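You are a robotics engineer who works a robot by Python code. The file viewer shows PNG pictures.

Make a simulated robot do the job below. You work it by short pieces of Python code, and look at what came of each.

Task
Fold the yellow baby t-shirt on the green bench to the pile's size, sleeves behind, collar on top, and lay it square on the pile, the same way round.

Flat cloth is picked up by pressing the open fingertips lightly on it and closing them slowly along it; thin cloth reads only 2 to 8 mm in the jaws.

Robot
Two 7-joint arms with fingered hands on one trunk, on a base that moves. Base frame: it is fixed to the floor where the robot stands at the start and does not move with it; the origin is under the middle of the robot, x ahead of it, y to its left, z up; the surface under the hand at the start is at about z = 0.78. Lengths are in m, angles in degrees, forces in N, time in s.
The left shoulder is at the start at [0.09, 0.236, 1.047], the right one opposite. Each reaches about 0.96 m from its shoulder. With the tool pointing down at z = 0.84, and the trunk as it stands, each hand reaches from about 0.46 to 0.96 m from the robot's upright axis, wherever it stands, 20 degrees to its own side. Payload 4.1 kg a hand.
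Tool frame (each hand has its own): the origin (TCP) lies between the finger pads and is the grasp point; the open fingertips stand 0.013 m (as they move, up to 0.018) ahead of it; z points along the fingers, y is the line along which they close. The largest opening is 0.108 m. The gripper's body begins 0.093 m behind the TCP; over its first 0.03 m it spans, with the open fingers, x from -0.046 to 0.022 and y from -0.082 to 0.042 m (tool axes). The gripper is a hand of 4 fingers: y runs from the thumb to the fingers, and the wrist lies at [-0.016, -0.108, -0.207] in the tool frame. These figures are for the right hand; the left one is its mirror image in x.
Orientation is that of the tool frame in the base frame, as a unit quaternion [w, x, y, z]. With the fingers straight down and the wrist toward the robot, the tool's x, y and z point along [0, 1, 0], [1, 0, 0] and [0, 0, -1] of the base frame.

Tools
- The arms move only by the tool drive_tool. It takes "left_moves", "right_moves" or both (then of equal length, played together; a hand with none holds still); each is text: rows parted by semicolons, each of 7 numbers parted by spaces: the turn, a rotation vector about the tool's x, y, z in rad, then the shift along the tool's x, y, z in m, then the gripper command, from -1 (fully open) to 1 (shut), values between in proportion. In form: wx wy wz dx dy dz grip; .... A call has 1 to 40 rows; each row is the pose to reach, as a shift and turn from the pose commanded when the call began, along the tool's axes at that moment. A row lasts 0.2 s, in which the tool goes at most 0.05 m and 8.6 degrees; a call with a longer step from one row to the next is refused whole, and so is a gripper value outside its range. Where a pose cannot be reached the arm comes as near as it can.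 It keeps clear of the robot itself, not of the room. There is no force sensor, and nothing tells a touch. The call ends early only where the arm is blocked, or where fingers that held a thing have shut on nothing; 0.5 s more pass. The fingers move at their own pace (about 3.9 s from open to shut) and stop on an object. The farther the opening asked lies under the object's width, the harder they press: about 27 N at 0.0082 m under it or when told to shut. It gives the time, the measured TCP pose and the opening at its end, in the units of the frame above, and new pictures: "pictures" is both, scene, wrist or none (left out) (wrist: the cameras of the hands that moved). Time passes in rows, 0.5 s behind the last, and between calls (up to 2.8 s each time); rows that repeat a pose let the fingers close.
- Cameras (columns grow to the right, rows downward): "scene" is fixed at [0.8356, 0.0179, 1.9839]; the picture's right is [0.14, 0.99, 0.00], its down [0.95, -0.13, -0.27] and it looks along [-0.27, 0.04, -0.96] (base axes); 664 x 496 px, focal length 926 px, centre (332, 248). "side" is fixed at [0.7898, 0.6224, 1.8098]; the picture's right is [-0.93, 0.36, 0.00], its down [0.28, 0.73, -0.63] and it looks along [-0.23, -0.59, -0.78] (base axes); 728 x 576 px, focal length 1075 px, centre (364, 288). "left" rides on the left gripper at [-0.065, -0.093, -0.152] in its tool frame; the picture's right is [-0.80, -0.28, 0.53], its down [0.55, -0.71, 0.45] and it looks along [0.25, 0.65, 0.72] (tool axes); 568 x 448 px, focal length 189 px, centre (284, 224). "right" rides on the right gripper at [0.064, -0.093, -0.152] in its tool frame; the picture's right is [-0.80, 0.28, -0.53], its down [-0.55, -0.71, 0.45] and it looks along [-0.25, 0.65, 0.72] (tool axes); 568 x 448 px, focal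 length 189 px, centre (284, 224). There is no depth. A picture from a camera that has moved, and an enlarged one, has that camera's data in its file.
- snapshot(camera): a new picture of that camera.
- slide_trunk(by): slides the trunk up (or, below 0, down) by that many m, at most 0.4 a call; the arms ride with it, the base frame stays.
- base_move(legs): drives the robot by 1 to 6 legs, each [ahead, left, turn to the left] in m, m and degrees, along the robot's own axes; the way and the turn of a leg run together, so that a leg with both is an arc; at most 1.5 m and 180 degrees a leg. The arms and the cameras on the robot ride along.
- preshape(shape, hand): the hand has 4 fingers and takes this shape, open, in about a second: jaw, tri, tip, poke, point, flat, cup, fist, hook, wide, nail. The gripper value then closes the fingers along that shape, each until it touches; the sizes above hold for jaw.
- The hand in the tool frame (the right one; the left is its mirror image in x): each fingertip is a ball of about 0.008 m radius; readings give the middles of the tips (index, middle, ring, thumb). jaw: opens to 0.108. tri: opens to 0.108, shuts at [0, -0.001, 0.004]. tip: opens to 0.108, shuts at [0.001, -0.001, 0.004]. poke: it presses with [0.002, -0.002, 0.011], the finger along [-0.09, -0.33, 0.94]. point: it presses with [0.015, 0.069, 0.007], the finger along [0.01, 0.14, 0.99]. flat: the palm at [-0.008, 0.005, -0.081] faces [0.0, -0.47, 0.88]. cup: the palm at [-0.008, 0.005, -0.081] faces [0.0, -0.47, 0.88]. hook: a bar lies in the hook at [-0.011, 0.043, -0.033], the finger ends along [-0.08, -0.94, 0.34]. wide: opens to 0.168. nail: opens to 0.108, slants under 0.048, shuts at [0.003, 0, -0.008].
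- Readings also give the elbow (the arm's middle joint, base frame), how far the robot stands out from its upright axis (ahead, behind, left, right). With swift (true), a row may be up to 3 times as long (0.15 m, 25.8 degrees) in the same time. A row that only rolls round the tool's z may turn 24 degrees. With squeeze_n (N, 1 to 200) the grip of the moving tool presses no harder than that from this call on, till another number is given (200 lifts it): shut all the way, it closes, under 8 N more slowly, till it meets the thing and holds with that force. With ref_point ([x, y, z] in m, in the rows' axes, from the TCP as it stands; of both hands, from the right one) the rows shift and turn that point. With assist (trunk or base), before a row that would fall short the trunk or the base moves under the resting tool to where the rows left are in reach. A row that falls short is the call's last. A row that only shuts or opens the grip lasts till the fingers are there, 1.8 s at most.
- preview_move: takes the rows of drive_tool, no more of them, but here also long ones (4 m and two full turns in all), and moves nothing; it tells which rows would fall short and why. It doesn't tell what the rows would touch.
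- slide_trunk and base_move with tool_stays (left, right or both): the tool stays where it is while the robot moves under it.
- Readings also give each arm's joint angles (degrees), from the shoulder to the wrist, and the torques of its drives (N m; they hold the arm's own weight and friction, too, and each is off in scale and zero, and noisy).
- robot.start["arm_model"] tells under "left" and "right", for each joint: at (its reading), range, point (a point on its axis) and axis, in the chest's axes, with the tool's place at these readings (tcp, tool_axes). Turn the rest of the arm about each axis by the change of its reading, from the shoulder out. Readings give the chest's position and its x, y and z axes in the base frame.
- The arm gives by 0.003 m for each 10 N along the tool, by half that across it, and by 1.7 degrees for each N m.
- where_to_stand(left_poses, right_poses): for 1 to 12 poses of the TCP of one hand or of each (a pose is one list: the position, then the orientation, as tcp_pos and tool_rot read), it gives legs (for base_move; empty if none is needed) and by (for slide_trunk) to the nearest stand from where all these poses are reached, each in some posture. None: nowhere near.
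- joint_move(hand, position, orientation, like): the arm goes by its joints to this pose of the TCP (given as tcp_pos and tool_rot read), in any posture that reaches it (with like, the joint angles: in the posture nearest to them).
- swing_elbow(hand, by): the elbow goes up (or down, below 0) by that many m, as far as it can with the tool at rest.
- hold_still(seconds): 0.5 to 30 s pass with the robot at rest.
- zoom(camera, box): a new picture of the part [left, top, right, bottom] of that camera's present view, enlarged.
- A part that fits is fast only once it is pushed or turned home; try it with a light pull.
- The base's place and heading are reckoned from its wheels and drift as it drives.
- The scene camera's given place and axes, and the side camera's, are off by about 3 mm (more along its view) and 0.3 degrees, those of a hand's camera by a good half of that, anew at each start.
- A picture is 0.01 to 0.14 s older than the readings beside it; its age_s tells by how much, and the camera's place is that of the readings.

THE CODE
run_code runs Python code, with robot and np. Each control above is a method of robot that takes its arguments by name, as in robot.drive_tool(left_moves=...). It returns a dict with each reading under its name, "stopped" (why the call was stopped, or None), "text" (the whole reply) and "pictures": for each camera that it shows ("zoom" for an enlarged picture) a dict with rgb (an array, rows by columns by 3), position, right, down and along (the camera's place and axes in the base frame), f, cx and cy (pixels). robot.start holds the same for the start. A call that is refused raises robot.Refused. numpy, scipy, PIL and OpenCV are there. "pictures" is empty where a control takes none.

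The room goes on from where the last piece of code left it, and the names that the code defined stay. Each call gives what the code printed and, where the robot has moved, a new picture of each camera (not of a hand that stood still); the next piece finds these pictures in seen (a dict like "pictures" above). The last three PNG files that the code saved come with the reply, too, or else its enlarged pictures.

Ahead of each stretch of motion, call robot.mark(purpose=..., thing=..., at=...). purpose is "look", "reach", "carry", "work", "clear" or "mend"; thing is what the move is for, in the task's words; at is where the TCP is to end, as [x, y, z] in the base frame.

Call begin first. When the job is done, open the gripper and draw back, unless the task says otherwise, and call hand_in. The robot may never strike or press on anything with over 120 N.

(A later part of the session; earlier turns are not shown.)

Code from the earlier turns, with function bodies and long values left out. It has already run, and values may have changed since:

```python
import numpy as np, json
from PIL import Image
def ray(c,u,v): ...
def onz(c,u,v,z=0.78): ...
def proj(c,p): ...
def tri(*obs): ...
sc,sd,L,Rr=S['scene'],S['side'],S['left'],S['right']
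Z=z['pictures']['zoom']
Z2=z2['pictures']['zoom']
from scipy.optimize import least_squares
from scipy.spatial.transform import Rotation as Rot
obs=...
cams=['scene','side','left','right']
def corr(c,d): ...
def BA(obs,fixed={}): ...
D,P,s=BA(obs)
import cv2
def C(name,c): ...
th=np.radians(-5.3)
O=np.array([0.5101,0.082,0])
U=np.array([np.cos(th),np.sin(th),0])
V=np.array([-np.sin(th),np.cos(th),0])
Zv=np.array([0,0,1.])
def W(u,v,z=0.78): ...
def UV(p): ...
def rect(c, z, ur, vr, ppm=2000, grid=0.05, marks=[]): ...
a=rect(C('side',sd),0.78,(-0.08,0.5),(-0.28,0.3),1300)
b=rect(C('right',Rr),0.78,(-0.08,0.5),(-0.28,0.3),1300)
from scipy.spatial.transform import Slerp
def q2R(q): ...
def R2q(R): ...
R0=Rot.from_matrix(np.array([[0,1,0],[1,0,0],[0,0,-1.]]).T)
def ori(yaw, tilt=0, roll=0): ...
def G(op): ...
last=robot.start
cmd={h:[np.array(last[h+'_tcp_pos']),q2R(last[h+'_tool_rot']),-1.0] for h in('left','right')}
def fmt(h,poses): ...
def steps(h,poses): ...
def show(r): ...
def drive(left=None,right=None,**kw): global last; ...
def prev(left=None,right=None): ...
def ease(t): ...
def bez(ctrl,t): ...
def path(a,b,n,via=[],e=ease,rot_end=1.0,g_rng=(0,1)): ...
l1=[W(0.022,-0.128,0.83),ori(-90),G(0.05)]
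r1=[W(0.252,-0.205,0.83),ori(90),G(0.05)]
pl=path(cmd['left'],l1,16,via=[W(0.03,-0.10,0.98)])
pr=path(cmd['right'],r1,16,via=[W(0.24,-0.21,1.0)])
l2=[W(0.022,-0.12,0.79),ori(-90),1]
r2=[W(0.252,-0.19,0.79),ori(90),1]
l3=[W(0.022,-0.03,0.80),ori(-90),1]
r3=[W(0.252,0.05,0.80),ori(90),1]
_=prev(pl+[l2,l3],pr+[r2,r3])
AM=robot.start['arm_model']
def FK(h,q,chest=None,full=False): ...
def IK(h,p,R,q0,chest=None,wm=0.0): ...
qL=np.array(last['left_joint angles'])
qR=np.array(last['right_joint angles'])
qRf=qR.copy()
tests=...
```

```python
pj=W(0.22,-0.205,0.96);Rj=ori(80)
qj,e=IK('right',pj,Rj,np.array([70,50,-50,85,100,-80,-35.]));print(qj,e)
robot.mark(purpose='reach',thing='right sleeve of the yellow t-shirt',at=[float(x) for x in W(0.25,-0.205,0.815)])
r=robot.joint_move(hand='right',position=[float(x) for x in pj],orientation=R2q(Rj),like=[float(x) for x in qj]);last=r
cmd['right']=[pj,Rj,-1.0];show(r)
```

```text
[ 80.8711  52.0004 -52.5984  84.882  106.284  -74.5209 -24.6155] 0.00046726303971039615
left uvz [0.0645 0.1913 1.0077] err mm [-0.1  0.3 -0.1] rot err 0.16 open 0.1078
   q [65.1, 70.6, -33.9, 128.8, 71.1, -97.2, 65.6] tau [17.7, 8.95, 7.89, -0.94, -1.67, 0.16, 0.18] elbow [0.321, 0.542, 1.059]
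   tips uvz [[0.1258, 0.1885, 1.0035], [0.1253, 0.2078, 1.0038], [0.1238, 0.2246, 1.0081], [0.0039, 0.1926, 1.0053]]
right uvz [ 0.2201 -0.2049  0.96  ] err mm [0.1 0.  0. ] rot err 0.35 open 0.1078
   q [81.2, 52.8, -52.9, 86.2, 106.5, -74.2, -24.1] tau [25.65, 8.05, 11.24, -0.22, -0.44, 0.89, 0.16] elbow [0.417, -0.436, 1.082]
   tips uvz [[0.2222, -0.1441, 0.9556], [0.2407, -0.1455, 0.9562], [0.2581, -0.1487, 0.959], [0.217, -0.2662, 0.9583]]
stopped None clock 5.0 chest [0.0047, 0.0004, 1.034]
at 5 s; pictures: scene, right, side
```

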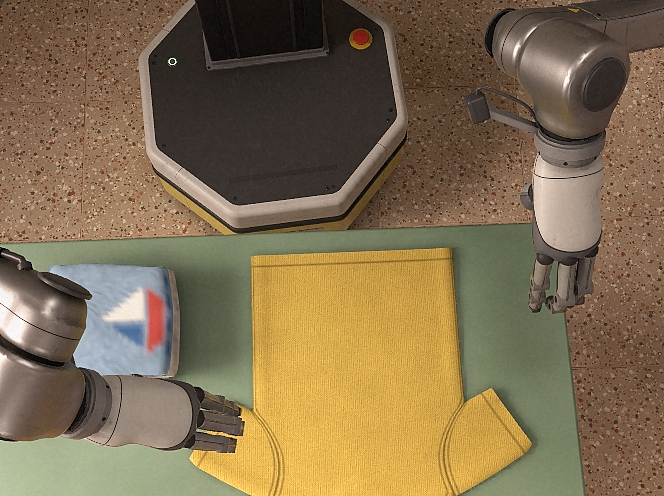

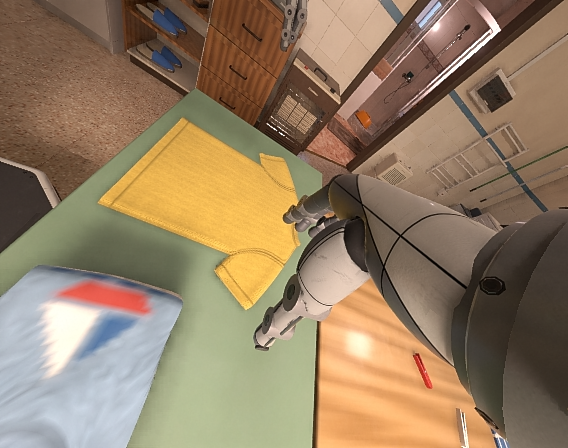

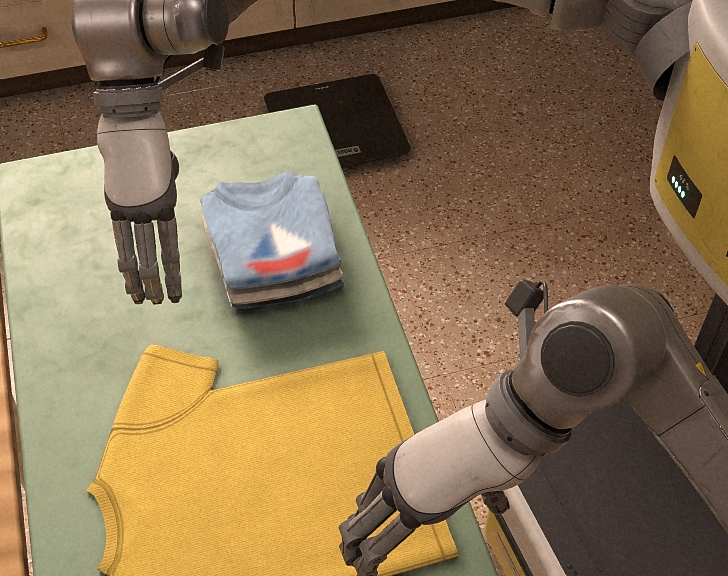

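```python
pics={'r1':seen['right']}
l1=[W(0.020,-0.128,0.812),ori(-90),G(0.04)]
r1=[W(0.2465,-0.198,0.812),ori(70),G(0.04)]
pl=path(cmd['left'],l1,17,via=[W(0.025,-0.12,0.96)],rot_end=.95,g_rng=(0,.85));pr=path(cmd['right'],r1,17,via=[W(0.245,-0.199,0.9)],g_rng=(0,.85))
print(steps('left',pl),steps('right',pr))
p=prev(pl,pr)
if not any('short' in k for k in p):
    robot.mark(purpose='reach',thing='right hem corner and right sleeve of the yellow t-shirt',at=[float(x) for x in l1[0]])
    r=drive(pl,pr)
    print(r['left_fingertips'],r['right_fingertips'])
```

```text
(np.float64(0.03265102094343127), np.float64(7.358249399853084)) (np.float64(0.011219007894854645), np.float64(0.7347852635864109))
every row is in reach
left fingertips at the last pose, as now bent (base frame): [[0.503, -0.107, 0.808], [0.521, -0.11, 0.808], [0.539, -0.112, 0.812], [0.53, 0.013, 0.811]]
right fingertips at the last pose, as now bent (base frame): [[0.755, -0.079, 0.808], [0.773, -0.086, 0.808], [0.789, -0.094, 0.812], [0.718, -0.196, 0.81]]
left uvz [ 0.0193 -0.1278  0.8121] err mm [-0.7  0.3  0.1] rot err 0.41 open 0.0392
   q [62.9, 35.2, -52.2, 118.2, 82.4, -72.2, -7.5] tau [21.07, 5.29, 8.79, 2.41, -0.97, 0.68, 0.15] elbow [0.429, 0.371, 0.927]
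   tips uvz [[0.0117, -0.1564, 0.8075], [0.0296, -0.1556, 0.8069], [0.0465, -0.1554, 0.8112], [0.0204, -0.1001, 0.8097]]
right uvz [ 0.2469 -0.198   0.8122] err mm [ 0.4 -0.1  0.2] rot err 0.26 open 0.0403
   q [70.9, 49.0, -59.5, 86.8, 93.4, -59.6, -16.9] tau [26.33, 7.93, 11.0, 0.38, -0.6, 0.86, 0.06] elbow [0.417, -0.434, 1.008]
   tips uvz [[0.247, -0.1698, 0.8088], [0.2658, -0.1754, 0.8079], [0.2821, -0.1802, 0.8121], [0.2393, -0.2253, 0.8091]]
stopped None clock 9.6 chest [0.005, -0.0005, 1.0326]
[[-0.0077, 0.0286, 0.0045], [0.0102, 0.0279, 0.0051], [0.0271, 0.0278, 0.0009], [0.0012, -0.0276, 0.0025]] [[0.0096, 0.0266, 0.0034], [-0.01, 0.0277, 0.0042], [-0.0269, 0.0288, -0.0001], [-0.0021, -0.0282, 0.0032]]
at 10 s; pictures: scene, right, left, side
```

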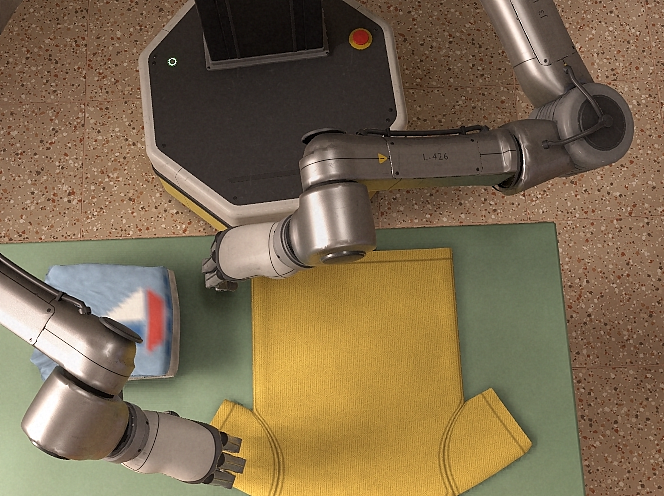

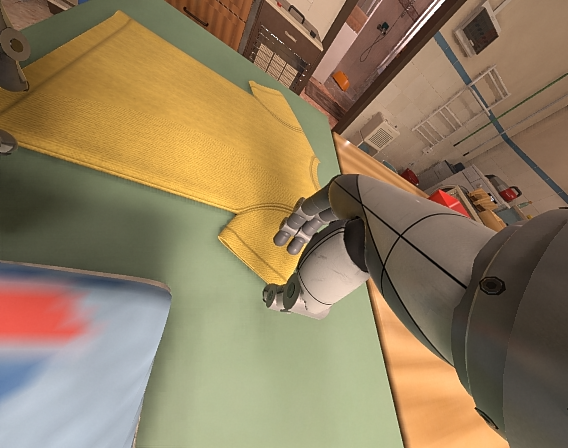

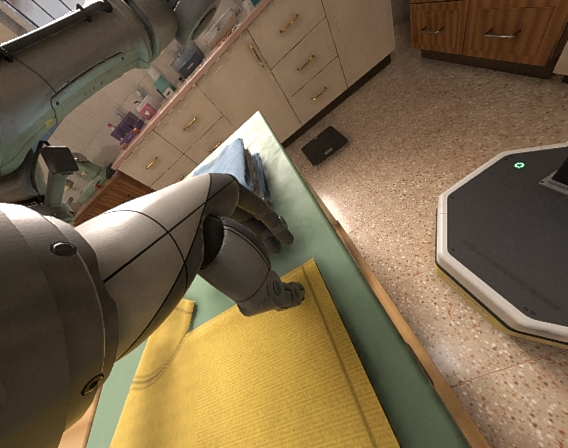

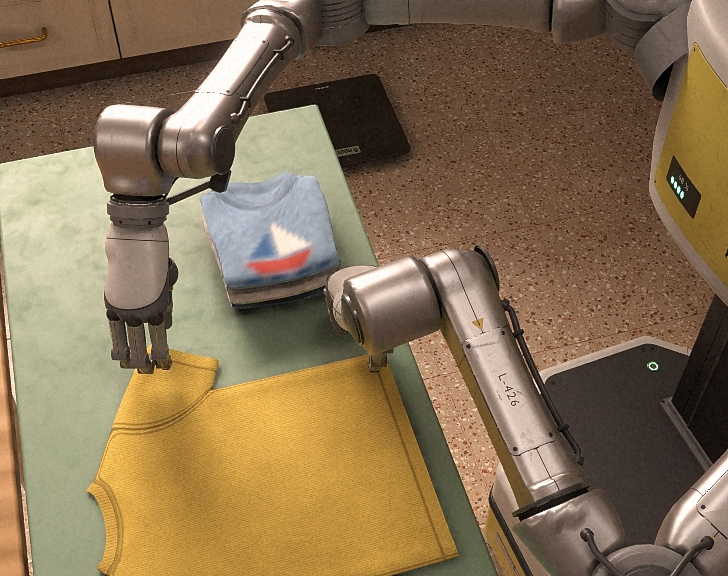

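```python
pics['l2']=seen['left'];pics['r2']=seen['right'];pics['sc2']=seen['scene']
def zm(cam,box): return robot.zoom(camera=cam,box=box)['pictures']['zoom']
pics['zl2']=zm('left',[240,210,380,320]);pics['zr2']=zm('right',[200,190,360,316]);pics['zs2']=zm('side',[120,320,260,430])
```

```text
at 10 s; pictures: 016_zoom.png, 017_zoom.png, 018_zoom.png
```

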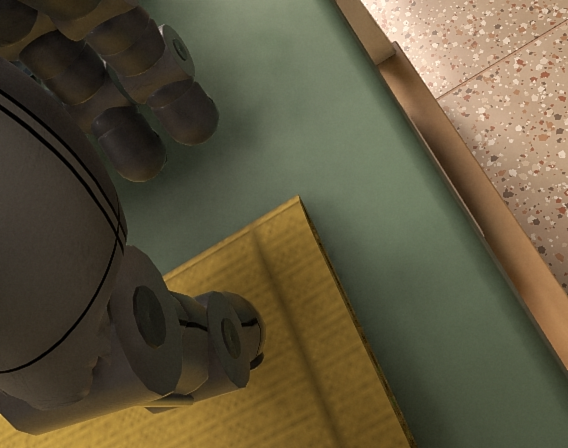

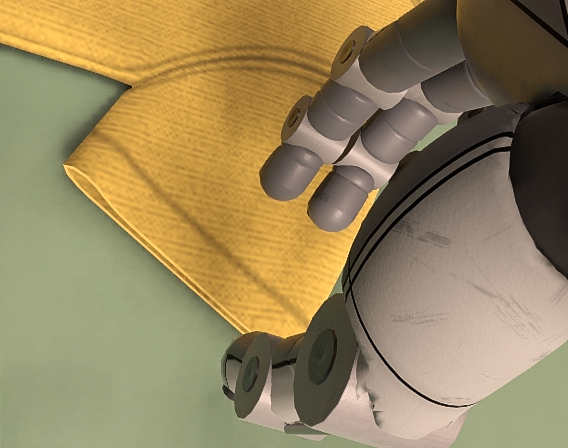

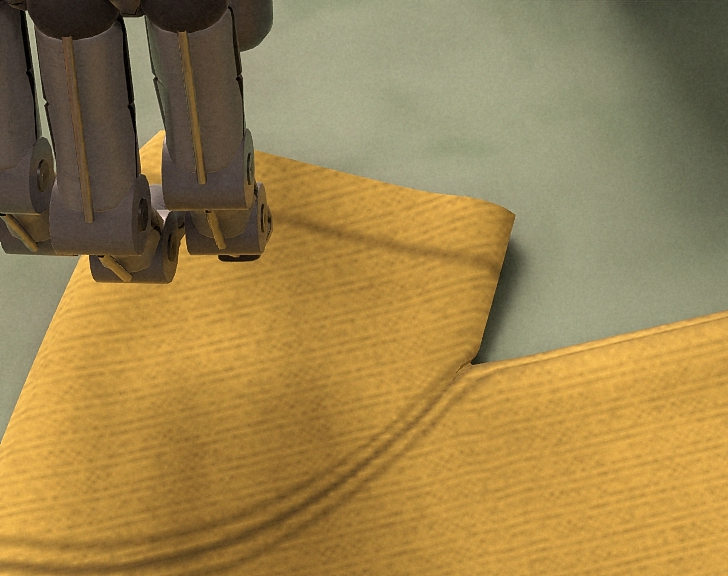

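```python
obs['hemR']+=[('left',pics['zl2'],299,195),('right',pics['r1'],98.5,202.5)]
obs['sRin']+=[('right',pics['zr2'],64,165)]
obs['apR']+=[('right',pics['zr2'],132,86)]
obs['hemL']+=[('right',pics['r2'],119,10),('right',pics['r1'],183,117)]
D,P,s=BA(obs);print(D,s.cost)
for n in ['hemR','hemL','sRin','sRout','apR','apL','sLin','sLout','colL','colR','sail','pFar']:print(n,UV(P[n]),[np.round(proj(corr(c,D[cams.index(cn)]),P[n])-[u,v],1) for cn,c,u,v in obs[n]])
# bench edges from several views, as a function of assumed z
def edge(c,p0,p1,n=15,w=6):
    im=c['rgb'].astype(float);p0=np.array(p0,float);p1=np.array(p1,float);d=(p1-p0)/np.linalg.norm(p1-p0);nn=np.array([-d[1],d[0]]);out=[]
    from scipy.ndimage import map_coordinates
    g=(im[...,1]-im[...,0])/(im.sum(2)+1)
    for t in np.linspace(0,1,n):
        b=p0+(p1-p0)*t;ss=np.arange(-w,w,.25);pr=np.mean([map_coordinates(g,[b[1]+ss*nn[1]+k*d[1]-.5,b[0]+ss*nn[0]+k*d[0]-.5],order=1) for k in range(-3,4)],0)
        i=np.argmax(np.abs(pr[4:]-pr[:-4]))+2;out.append(b+ss[i]*nn)
    return out
E={'left scene':('scene',pics['sc2'],edge(pics['sc2'],(557,240),(582,480)),1),
'left r2':('right',pics['r2'],edge(pics['r2'],(175,8),(270,75)),1),
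'left r1':('right',pics['r1'],edge(pics['r1'],(205,94),(290,150)),1),
'left l0':('left',L,edge(L,(296,255),(326,365)),1),
'far side':('side',sd,edge(sd,(6,300),(22,560)),0),
'far r1':('right',pics['r1'],edge(pics['r1'],(317,330),(314,440)),0),
'far r2':('right',pics['r2'],edge(pics['r2'],(372,300),(396,435)),0),
'far l0':('left',L,edge(L,(330,170),(550,32)),0),
'near scene':('scene',pics['sc2'],edge(pics['sc2'],(400,228),(540,223)),0),
'near l2':('left',pics['l2'],edge(pics['l2'],(330,220),(450,430),w=10),0),
'near r1':('right',pics['r1'],edge(pics['r1'],(70,200),(185,97)),0)}
for n,(cn,c,pts,k) in E.items():
    print(n,[round(float(np.median([UV(onz(C(cn,c),*p,z))[k] for p in pts])),4) for z in(0.765,0.77,0.775,0.78)])
```

```text
[[-0.0004 -0.0014 -0.0004 -0.0028  0.0016  0.0037]
 [-0.0016  0.0005  0.0003  0.0021  0.003   0.0013]
 [-0.0002 -0.0002  0.0005 -0.001  -0.0011  0.0003]
 [ 0.0009  0.0004 -0.0004  0.     -0.0012 -0.0015]] 23.031909585908974
hemR [ 0.001  -0.1343  0.7816] [array([0.2, 0.4]), array([ 0.2, -1. ]), array([-1.1, -0.2]), array([ 0.4, -0.3]), array([-0.3, -0.2])]
hemL [0.     0.1339 0.785 ] [array([-0.5, -0.5]), array([-0.4, -0.4]), array([ 1.9, -0.5]), array([1.4, 0.6]), array([-0.1, -0.4])]
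sRin [ 0.1901 -0.1715  0.7837] [array([-0.9, -1.4]), array([ 1.1, -0.7]), array([-0.5, -1. ]), array([-0.2,  2.6]), array([0.2, 0.1])]
sRout [ 0.262  -0.2163  0.7834] [array([ 0.8, -3.1]), array([ 0.2, -0.5]), array([-0.5,  2.2]), array([-2.3,  0.2])]
apR [ 0.2065 -0.1366  0.7813] [array([-1.2,  0.5]), array([-1.8,  0.4]), array([-0.3, -2.3]), array([-0.2, -0.6]), array([-0.8, -0. ])]
apL [0.2059 0.1372 0.778 ] [array([0.1, 0.2]), array([ 0. , -2.5]), array([-1.4,  0.8])]
sLin [0.1905 0.1728 0.783 ] [array([0.2, 0.1]), array([ 0.5, -0.1]), array([-0.2, -0.1])]
sLout [0.2626 0.2191 0.7798] [array([ 0.6, -0.1]), array([1.9, 0.7]), array([ 0.8, -0.6])]
colL [0.3572 0.0478 0.7822] [array([-2. ,  0.7]), array([6.6, 0.1]), array([ 0.3, -0.1])]
colR [ 0.3579 -0.046   0.7812] [array([-2.1,  0.9]), array([-0.2,  0.6]), array([-0.1, -0.6])]
sail [ 0.089  -0.3198  0.8343] [array([-0.1, -1.4]), array([-0.9,  0.4])]
pFar [ 0.163  -0.2365  0.833 ] [array([-0. , -0.3]), array([-0.2,  0.1])]
left scene [0.2837, 0.2824, 0.2811, 0.2797]
left r2 [0.3195, 0.3049, 0.2903, 0.2756]
left r1 [0.3038, 0.2953, 0.2868, 0.2783]
left l0 [0.286, 0.2839, 0.2818, 0.2797]
far side [0.4282, 0.4272, 0.4263, 0.4253]
far r1 [0.4354, 0.4311, 0.4269, 0.4226]
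far r2 [0.4426, 0.4354, 0.4282, 0.421]
far l0 [0.427, 0.4213, 0.4156, 0.4099]
near scene [-0.0342, -0.0327, -0.0312, -0.0297]
near l2 [-0.0325, -0.0328, -0.0331, -0.0335]
near r1 [-0.0377, -0.0351, -0.0325, -0.03]
at 10 s; pictures: none, as the robot has not moved
```

```python
ZT=0.7778
l1=[W(0.020,-0.1255,0.7895),ori(-90),G(0.04)]
r1=[W(0.2470,-0.196,0.7895),ori(70),G(0.04)]
robot.mark(purpose='reach',thing='right hem corner and right sleeve of the yellow t-shirt',at=[float(x) for x in l1[0]])
eo=lambda t:1-(1-t)**2
r=drive(path(cmd['left'],l1,4,e=eo),path(cmd['right'],r1,4,e=eo))
a=zm('left',[240,200,380,310]);b=zm('right',[200,190,360,316])
```

```text
left uvz [ 0.0196 -0.1253  0.7929] err mm [-0.4  0.2  3.4] rot err 0.55 open 0.0399
   q [61.2, 35.1, -53.5, 117.7, 80.7, -71.2, -8.8] tau [18.5, 4.58, 5.75, 1.95, -0.59, -0.01, 0.18] elbow [0.424, 0.373, 0.916]
   tips uvz [[0.012, -0.1539, 0.7882], [0.0299, -0.1532, 0.7877], [0.0468, -0.153, 0.792], [0.0217, -0.099, 0.7898]]
right uvz [ 0.2474 -0.1953  0.7937] err mm [0.5 0.7 4.2] rot err 0.36 open 0.0395
   q [69.3, 48.0, -59.8, 86.2, 92.1, -58.1, -17.6] tau [20.47, 7.02, 7.96, 0.44, -0.32, 0.09, -0.02] elbow [0.417, -0.431, 0.996]
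   tips uvz [[0.2473, -0.1678, 0.79], [0.2664, -0.174, 0.7905], [0.2826, -0.1775, 0.7939], [0.2397, -0.2225, 0.7903]]
stopped None clock 10.9 chest [0.0037, -0.0005, 1.0328]
at 11 s; pictures: scene, right, left, side, 020_zoom.png, 021_zoom.png
```

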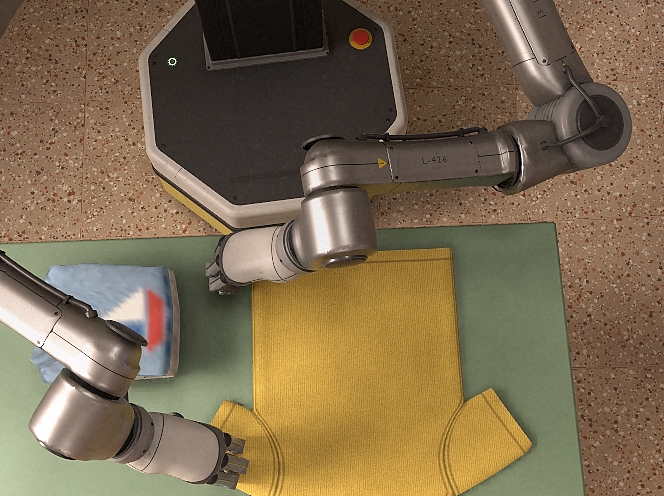

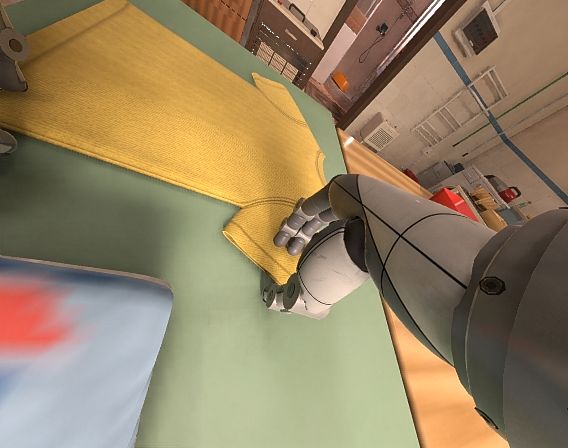

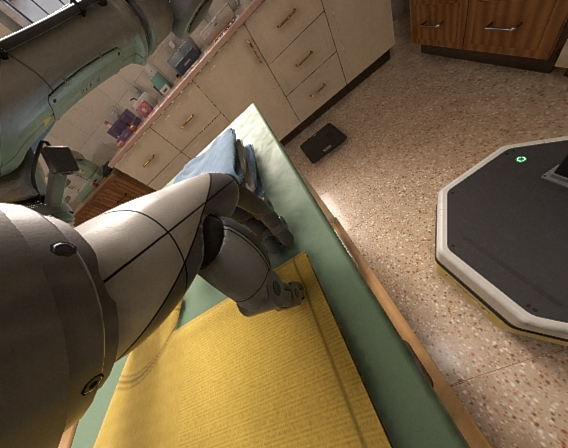

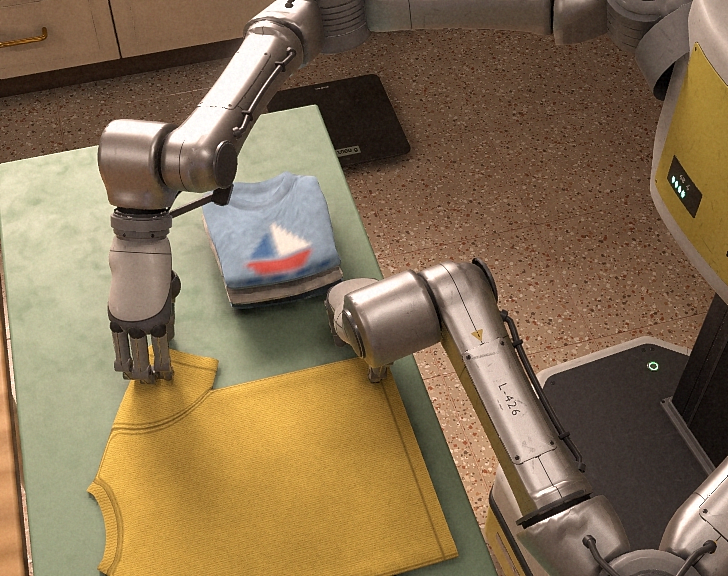

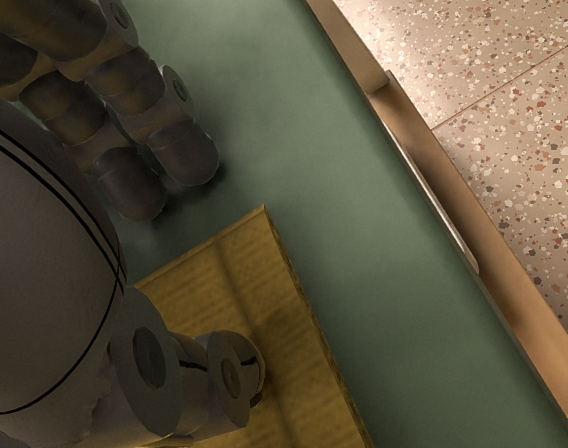

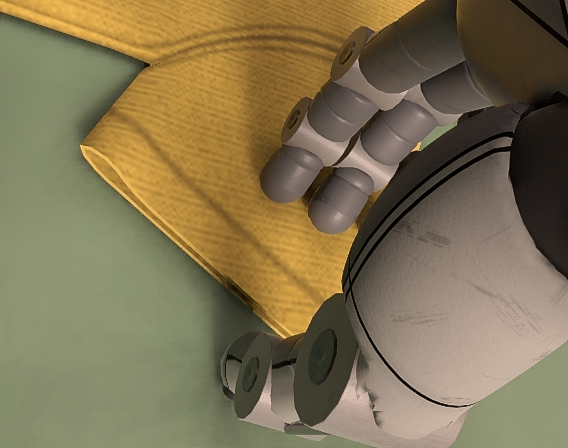

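```python
ZT=0.780
def pinch(h,inner,op0,z=None,step=0.0045,end=0.005,tail=3):
    # inner=+1: the fingers (tool +y) stay put; -1: the thumb stays put; 0: symmetric
    p0,R,_=cmd[h];p0=p0.copy();y=R.apply([0,1,0]);y[2]=0;y/=np.linalg.norm(y)
    if z is not None:p0[2]=z
    out=[];op=op0
    while op-step>0.0125:
        op-=step;out.append([p0+inner*y*(op0-op)/2,R,G(op)])
    out.append([p0+inner*y*(op0-(op+end)/2)/2,R,1.0])
    out+= [[p0+inner*y*(op0-end)/2,R,1.0]]*tail
    return out
robot.mark(purpose='reach',thing='right hem corner and right sleeve of the yellow t-shirt',at=[float(x) for x in W(0.02,-0.108,0.792)])
r=drive(pinch('left',-1,0.04,0.7912),pinch('right',1,0.04,0.7915))
a=zm('left',[220,190,360,300]);b=zm('right',[200,190,360,316])
```

```text
left uvz [ 0.0189 -0.1077  0.7942] err mm [-1.   0.4  3. ] rot err 0.49 open 0.0
   q [60.3, 37.3, -52.4, 118.8, 82.2, -71.3, -10.1] tau [18.51, 5.47, 6.37, 2.21, -0.67, 0.12, 0.16] elbow [0.418, 0.389, 0.917]
   tips uvz [[0.0105, -0.1085, 0.7903], [0.0281, -0.1117, 0.7884], [0.0464, -0.1082, 0.7947], [0.0181, -0.1005, 0.7902]]
right uvz [ 0.2531 -0.1775  0.7952] err mm [0.3 2.1 3.7] rot err 0.16 open 0.0
   q [70.5, 45.6, -60.2, 84.1, 91.5, -58.4, -17.1] tau [22.18, 8.58, 9.01, 0.27, -0.56, 0.27, -0.02] elbow [0.426, -0.416, 0.9959]
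   tips uvz [[0.2461, -0.172, 0.7912], [0.2628, -0.1773, 0.7905], [0.2786, -0.1865, 0.7956], [0.2495, -0.1876, 0.7898]]
stopped None clock 13.4 chest [0.0039, 0.0, 1.0327]
at 14 s; pictures: scene, right, left, side, 024_zoom.png, 025_zoom.png
```

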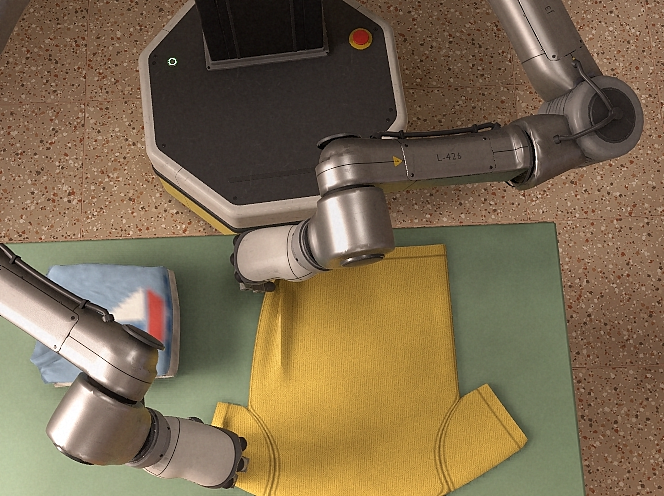

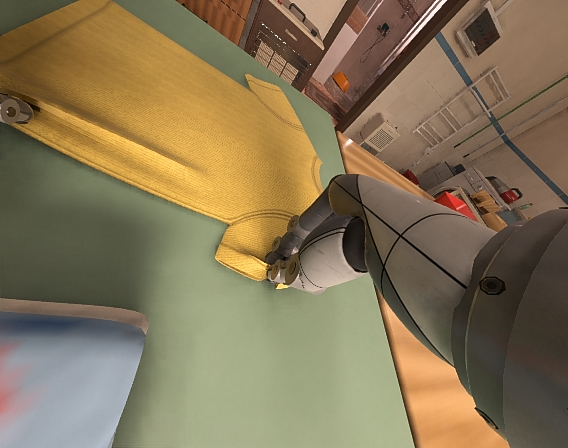

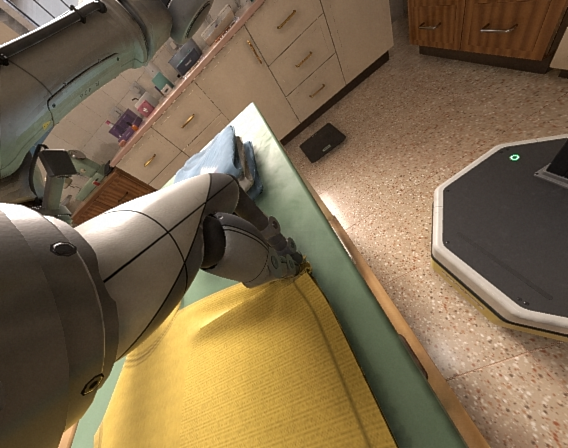

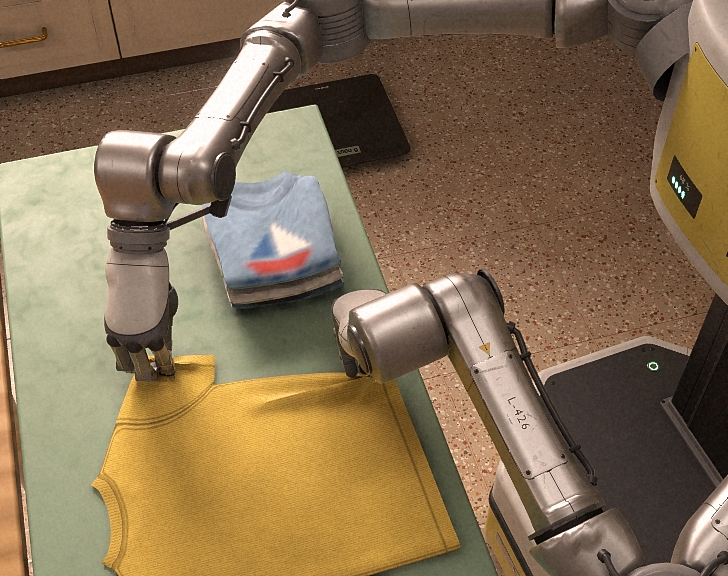

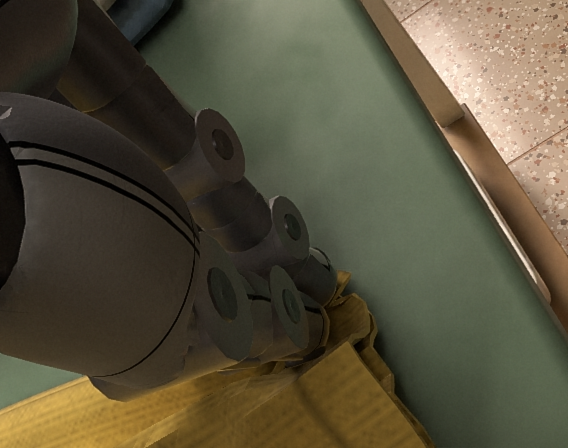

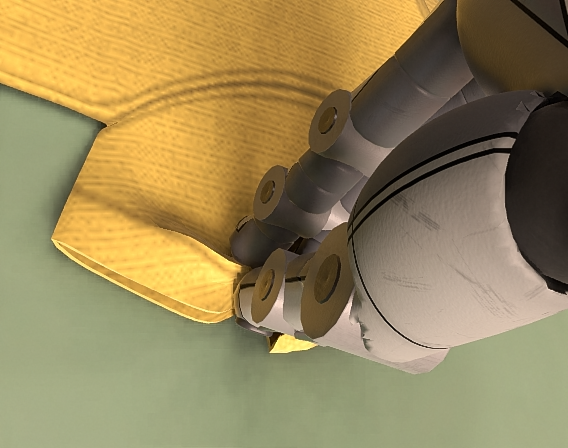

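```python
def top(z=0.784,ur=(-0.06,0.40),vr=(-0.26,0.26),ppm=1600,grid=0.02,name='a.png',cams_=('scene','side')):
    ims=[]
    for cn in cams_:
        c=robot.snapshot(camera=cn)['pictures'][cn]
        if cn in('scene','side'):
            pts=np.array([proj(c,W(u,v,z)) for u in ur for v in vr]);H,Wd=c['rgb'].shape[:2]
            box=[int(max(0,pts[:,0].min())),int(max(0,pts[:,1].min())),int(min(Wd,pts[:,0].max())),int(min(H,pts[:,1].max()))]
            c=zm(cn,box)
        ims.append(rect(C(cn,c),z,ur,vr,ppm,grid))
    Image.fromarray(np.hstack(ims)).save(name)
top(grid=0.05)
```

```text
at 14 s; pictures: a.png
```

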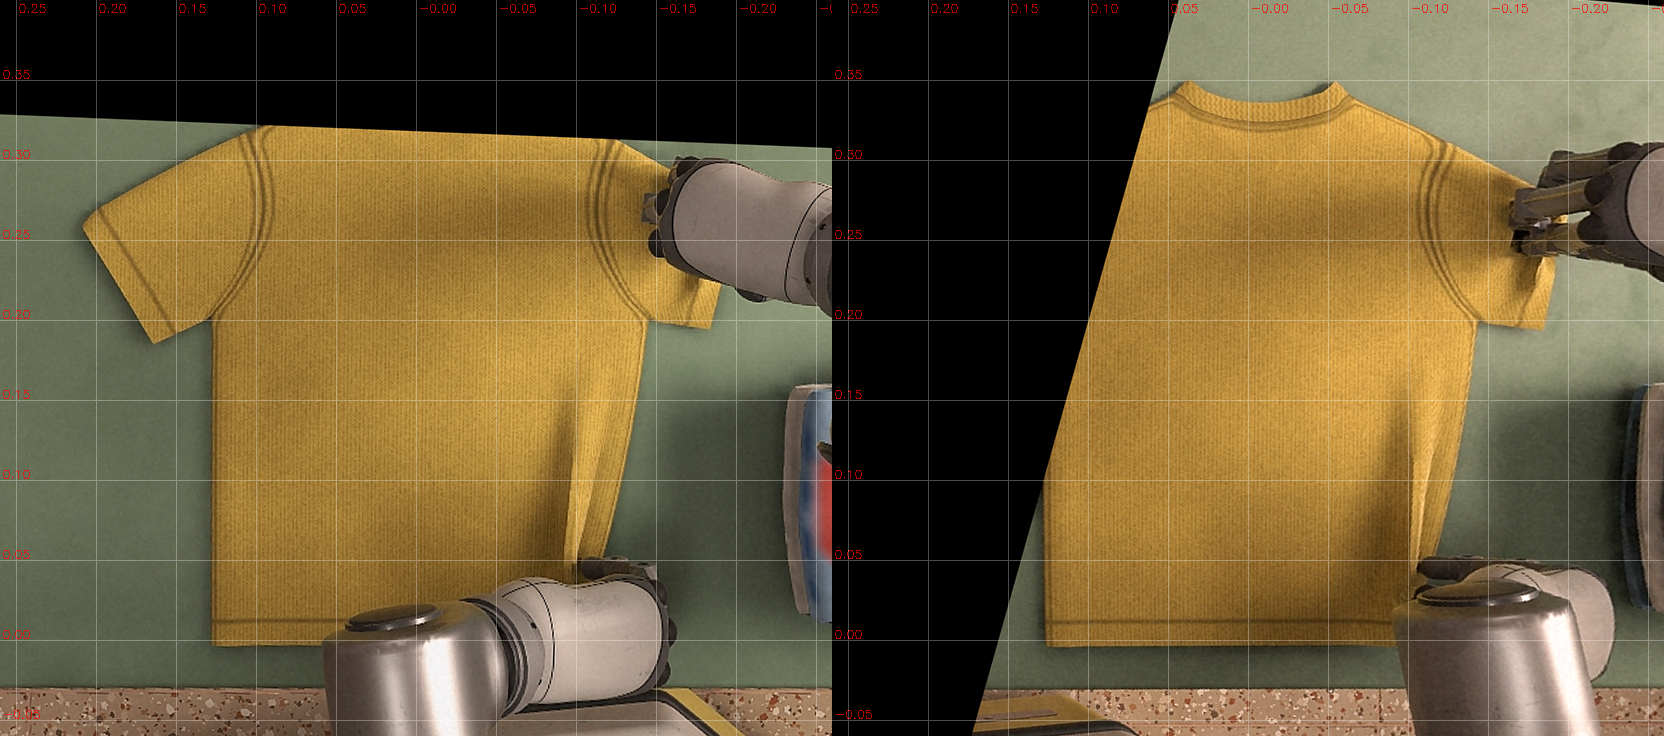

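```python
def arc(h,endp,yaw0,yaw1,tilt0,tilt1,H,n,start=None,g=1.0):
    p0=UV(cmd[h][0]) if start is None else np.array(start);p1=np.array(endp);out=[]
    for i in range(1,n+1):
        t=ease(i/n);s=0.5*t+0.5*(1-np.cos(np.pi*t))/2
        p=p0+(p1-p0)*s;p[2]+=H*np.sin(np.pi*t)
        out.append([W(*p),ori(yaw0+(yaw1-yaw0)*s,tilt0+(tilt1-tilt0)*s),g])
    return out
AL=arc('left',(0.019,-0.050,0.803),-90,-90,0,30,0.026,14)
AR=arc('right',(0.252,0.012,0.803),70,105,0,-12,0.072,14)
print(steps('left',AL),steps('right',AR))
p=prev(AL,AR)
if not any('short' in k for k in p):
    robot.mark(purpose='work',thing='fold the right side and sleeve of the yellow t-shirt onto its back',at=[float(x) for x in AR[-1][0]])
    r=drive(AL[:8],AR[:8])
```

```text
(np.float64(0.007493563213483466), np.float64(3.4018330958904213)) (np.float64(0.0221671254337684), np.float64(4.195505912924202))
right hand would fall short: row 13, 14 (row 13: the arm is stretched; short by 0.014 m and 1.0 degrees; no clear posture reaches the last pose from here; it does with the base 0.1 m ahead and 0.0 to the left; it does with the tool turned by [24.0, -17.0, 4.0] degrees about the base axes; with assist the robot looks for a place from which the rows are in reach)
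left fingertips at the last pose, as now bent (base frame): [[0.513, 0.026, 0.801], [0.531, 0.028, 0.801], [0.55, 0.027, 0.804], [0.521, 0.03, 0.801]]
right fingertips at the last pose, as now bent (base frame): [[0.753, 0.069, 0.799], [0.768, 0.076, 0.797], [0.789, 0.075, 0.803], [0.763, 0.062, 0.8]]
at 14 s; pictures: scene, side
```

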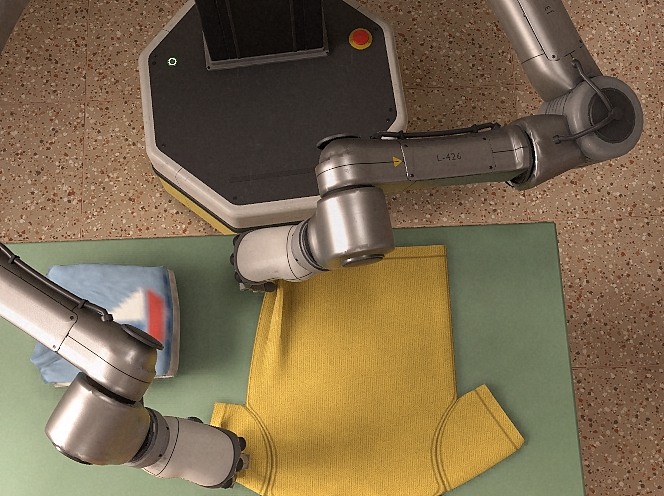

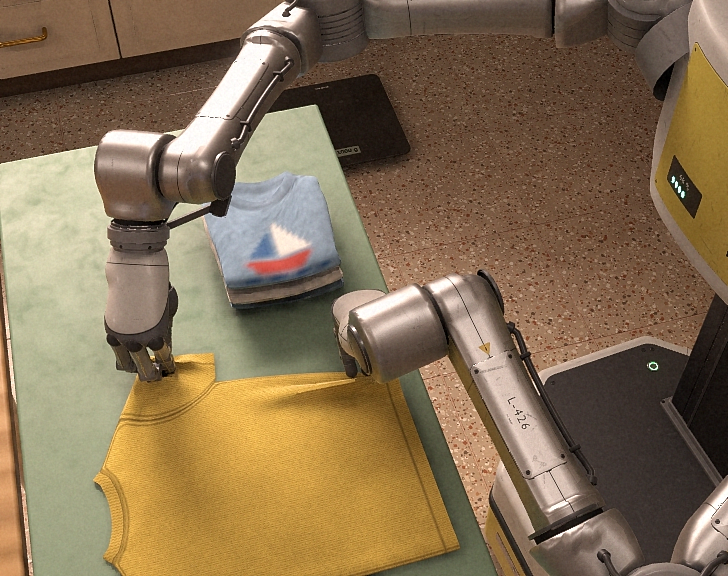

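```python
AL=arc('left',(0.019,-0.050,0.803),-90,-90,0,30,0.026,14)
AR=arc('right',(0.250,0.008,0.803),70,94,0,-3,0.072,14)
p=prev(AL,AR)
if not any('short' in k for k in p):
    robot.mark(purpose='work',thing='fold the right side and sleeve of the yellow t-shirt onto its back',at=[float(x) for x in AR[-1][0]])
    r=drive(AL[:8],AR[:8])
```

```text
every row is in reach
left fingertips at the last pose, as now bent (base frame): [[0.513, 0.026, 0.801], [0.531, 0.028, 0.801], [0.55, 0.027, 0.804], [0.521, 0.03, 0.801]]
right fingertips at the last pose, as now bent (base frame): [[0.751, 0.068, 0.799], [0.767, 0.071, 0.798], [0.787, 0.066, 0.803], [0.759, 0.059, 0.798]]
left uvz [ 0.019  -0.0712  0.8242] err mm [-0.3  1.3  0.8] rot err 0.4 open 0.0
   q [49.5, 44.4, -39.8, 120.9, 94.9, -61.7, -23.4] tau [20.12, 7.13, 8.07, 3.19, -0.66, 0.77, 0.18] elbow [0.368, 0.449, 0.889]
   tips uvz [[0.0087, -0.0767, 0.821], [0.0267, -0.0717, 0.8223], [0.0465, -0.0715, 0.8246], [0.0166, -0.0715, 0.821]]
right uvz [ 0.251  -0.0636  0.868 ] err mm [-0.   0.9  0.2] rot err 0.29 open 0.0
   q [82.4, 31.1, -58.2, 68.4, 98.4, -69.9, -29.1] tau [28.09, 8.07, 10.08, 0.74, -0.38, 0.72, 0.0] elbow [0.469, -0.307, 1.04]
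   tips uvz [[0.242, -0.0607, 0.8644], [0.2593, -0.0581, 0.8631], [0.2781, -0.0658, 0.8685], [0.2495, -0.071, 0.863]]
stopped None clock 17.1 chest [0.0052, 0.0005, 1.0346]
at 17 s; pictures: scene, right, left, side
```

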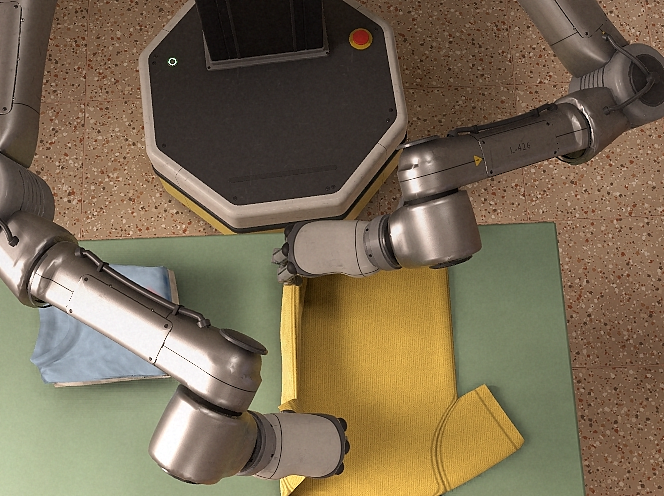

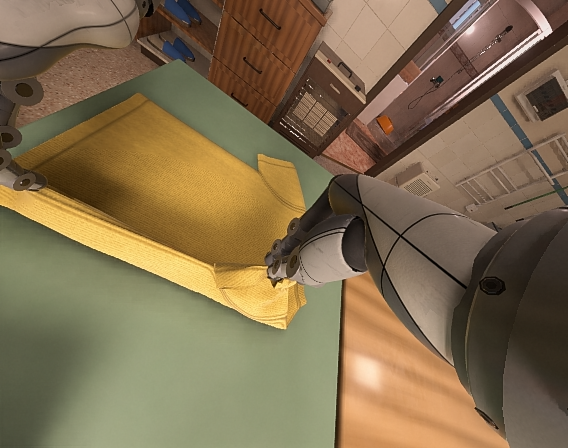

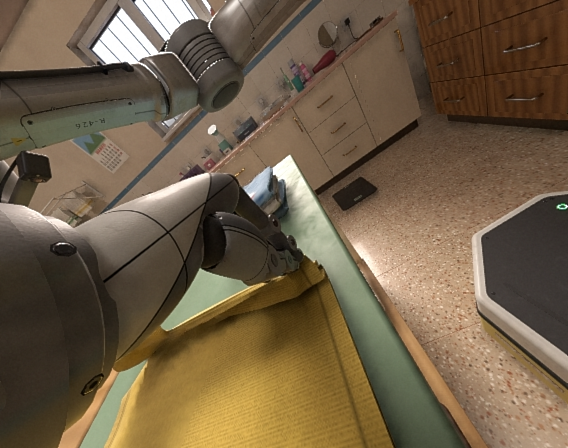

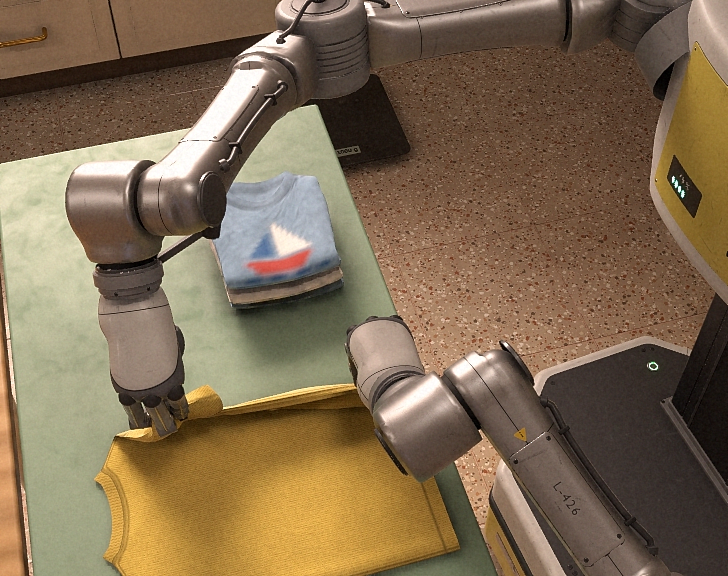

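```python
r=drive(AL[8:],AR[8:])
top(z=0.787,grid=0.02,vr=(-0.14,0.24),ppm=2000)
```

```text
left uvz [ 0.0181 -0.0499  0.8038] err mm [-0.9  0.1  0.8] rot err 0.28 open 0.0
   q [39.6, 45.0, -33.2, 118.2, 104.0, -57.4, -37.7] tau [17.62, 8.19, 7.49, 4.14, -0.35, 0.79, 0.22] elbow [0.325, 0.468, 0.849]
   tips uvz [[0.0078, -0.056, 0.8018], [0.0259, -0.0509, 0.802], [0.0456, -0.0502, 0.8043], [0.0158, -0.0509, 0.8008]]
right uvz [0.2502 0.008  0.8028] err mm [ 0.2  0.  -0.2] rot err 0.32 open 0.0
   q [83.7, 16.1, -59.0, 48.2, 99.6, -70.8, -45.4] tau [28.32, 7.43, 8.04, 1.62, -0.33, 0.61, 0.13] elbow [0.473, -0.208, 1.0181]
   tips uvz [[0.2413, 0.0076, 0.7985], [0.2575, 0.0147, 0.7978], [0.2773, 0.0101, 0.8032], [0.2498, 0.0005, 0.7979]]
stopped None clock 19.5 chest [0.0051, 0.0011, 1.0345]
at 20 s; pictures: scene, right, left, side, a.png
```

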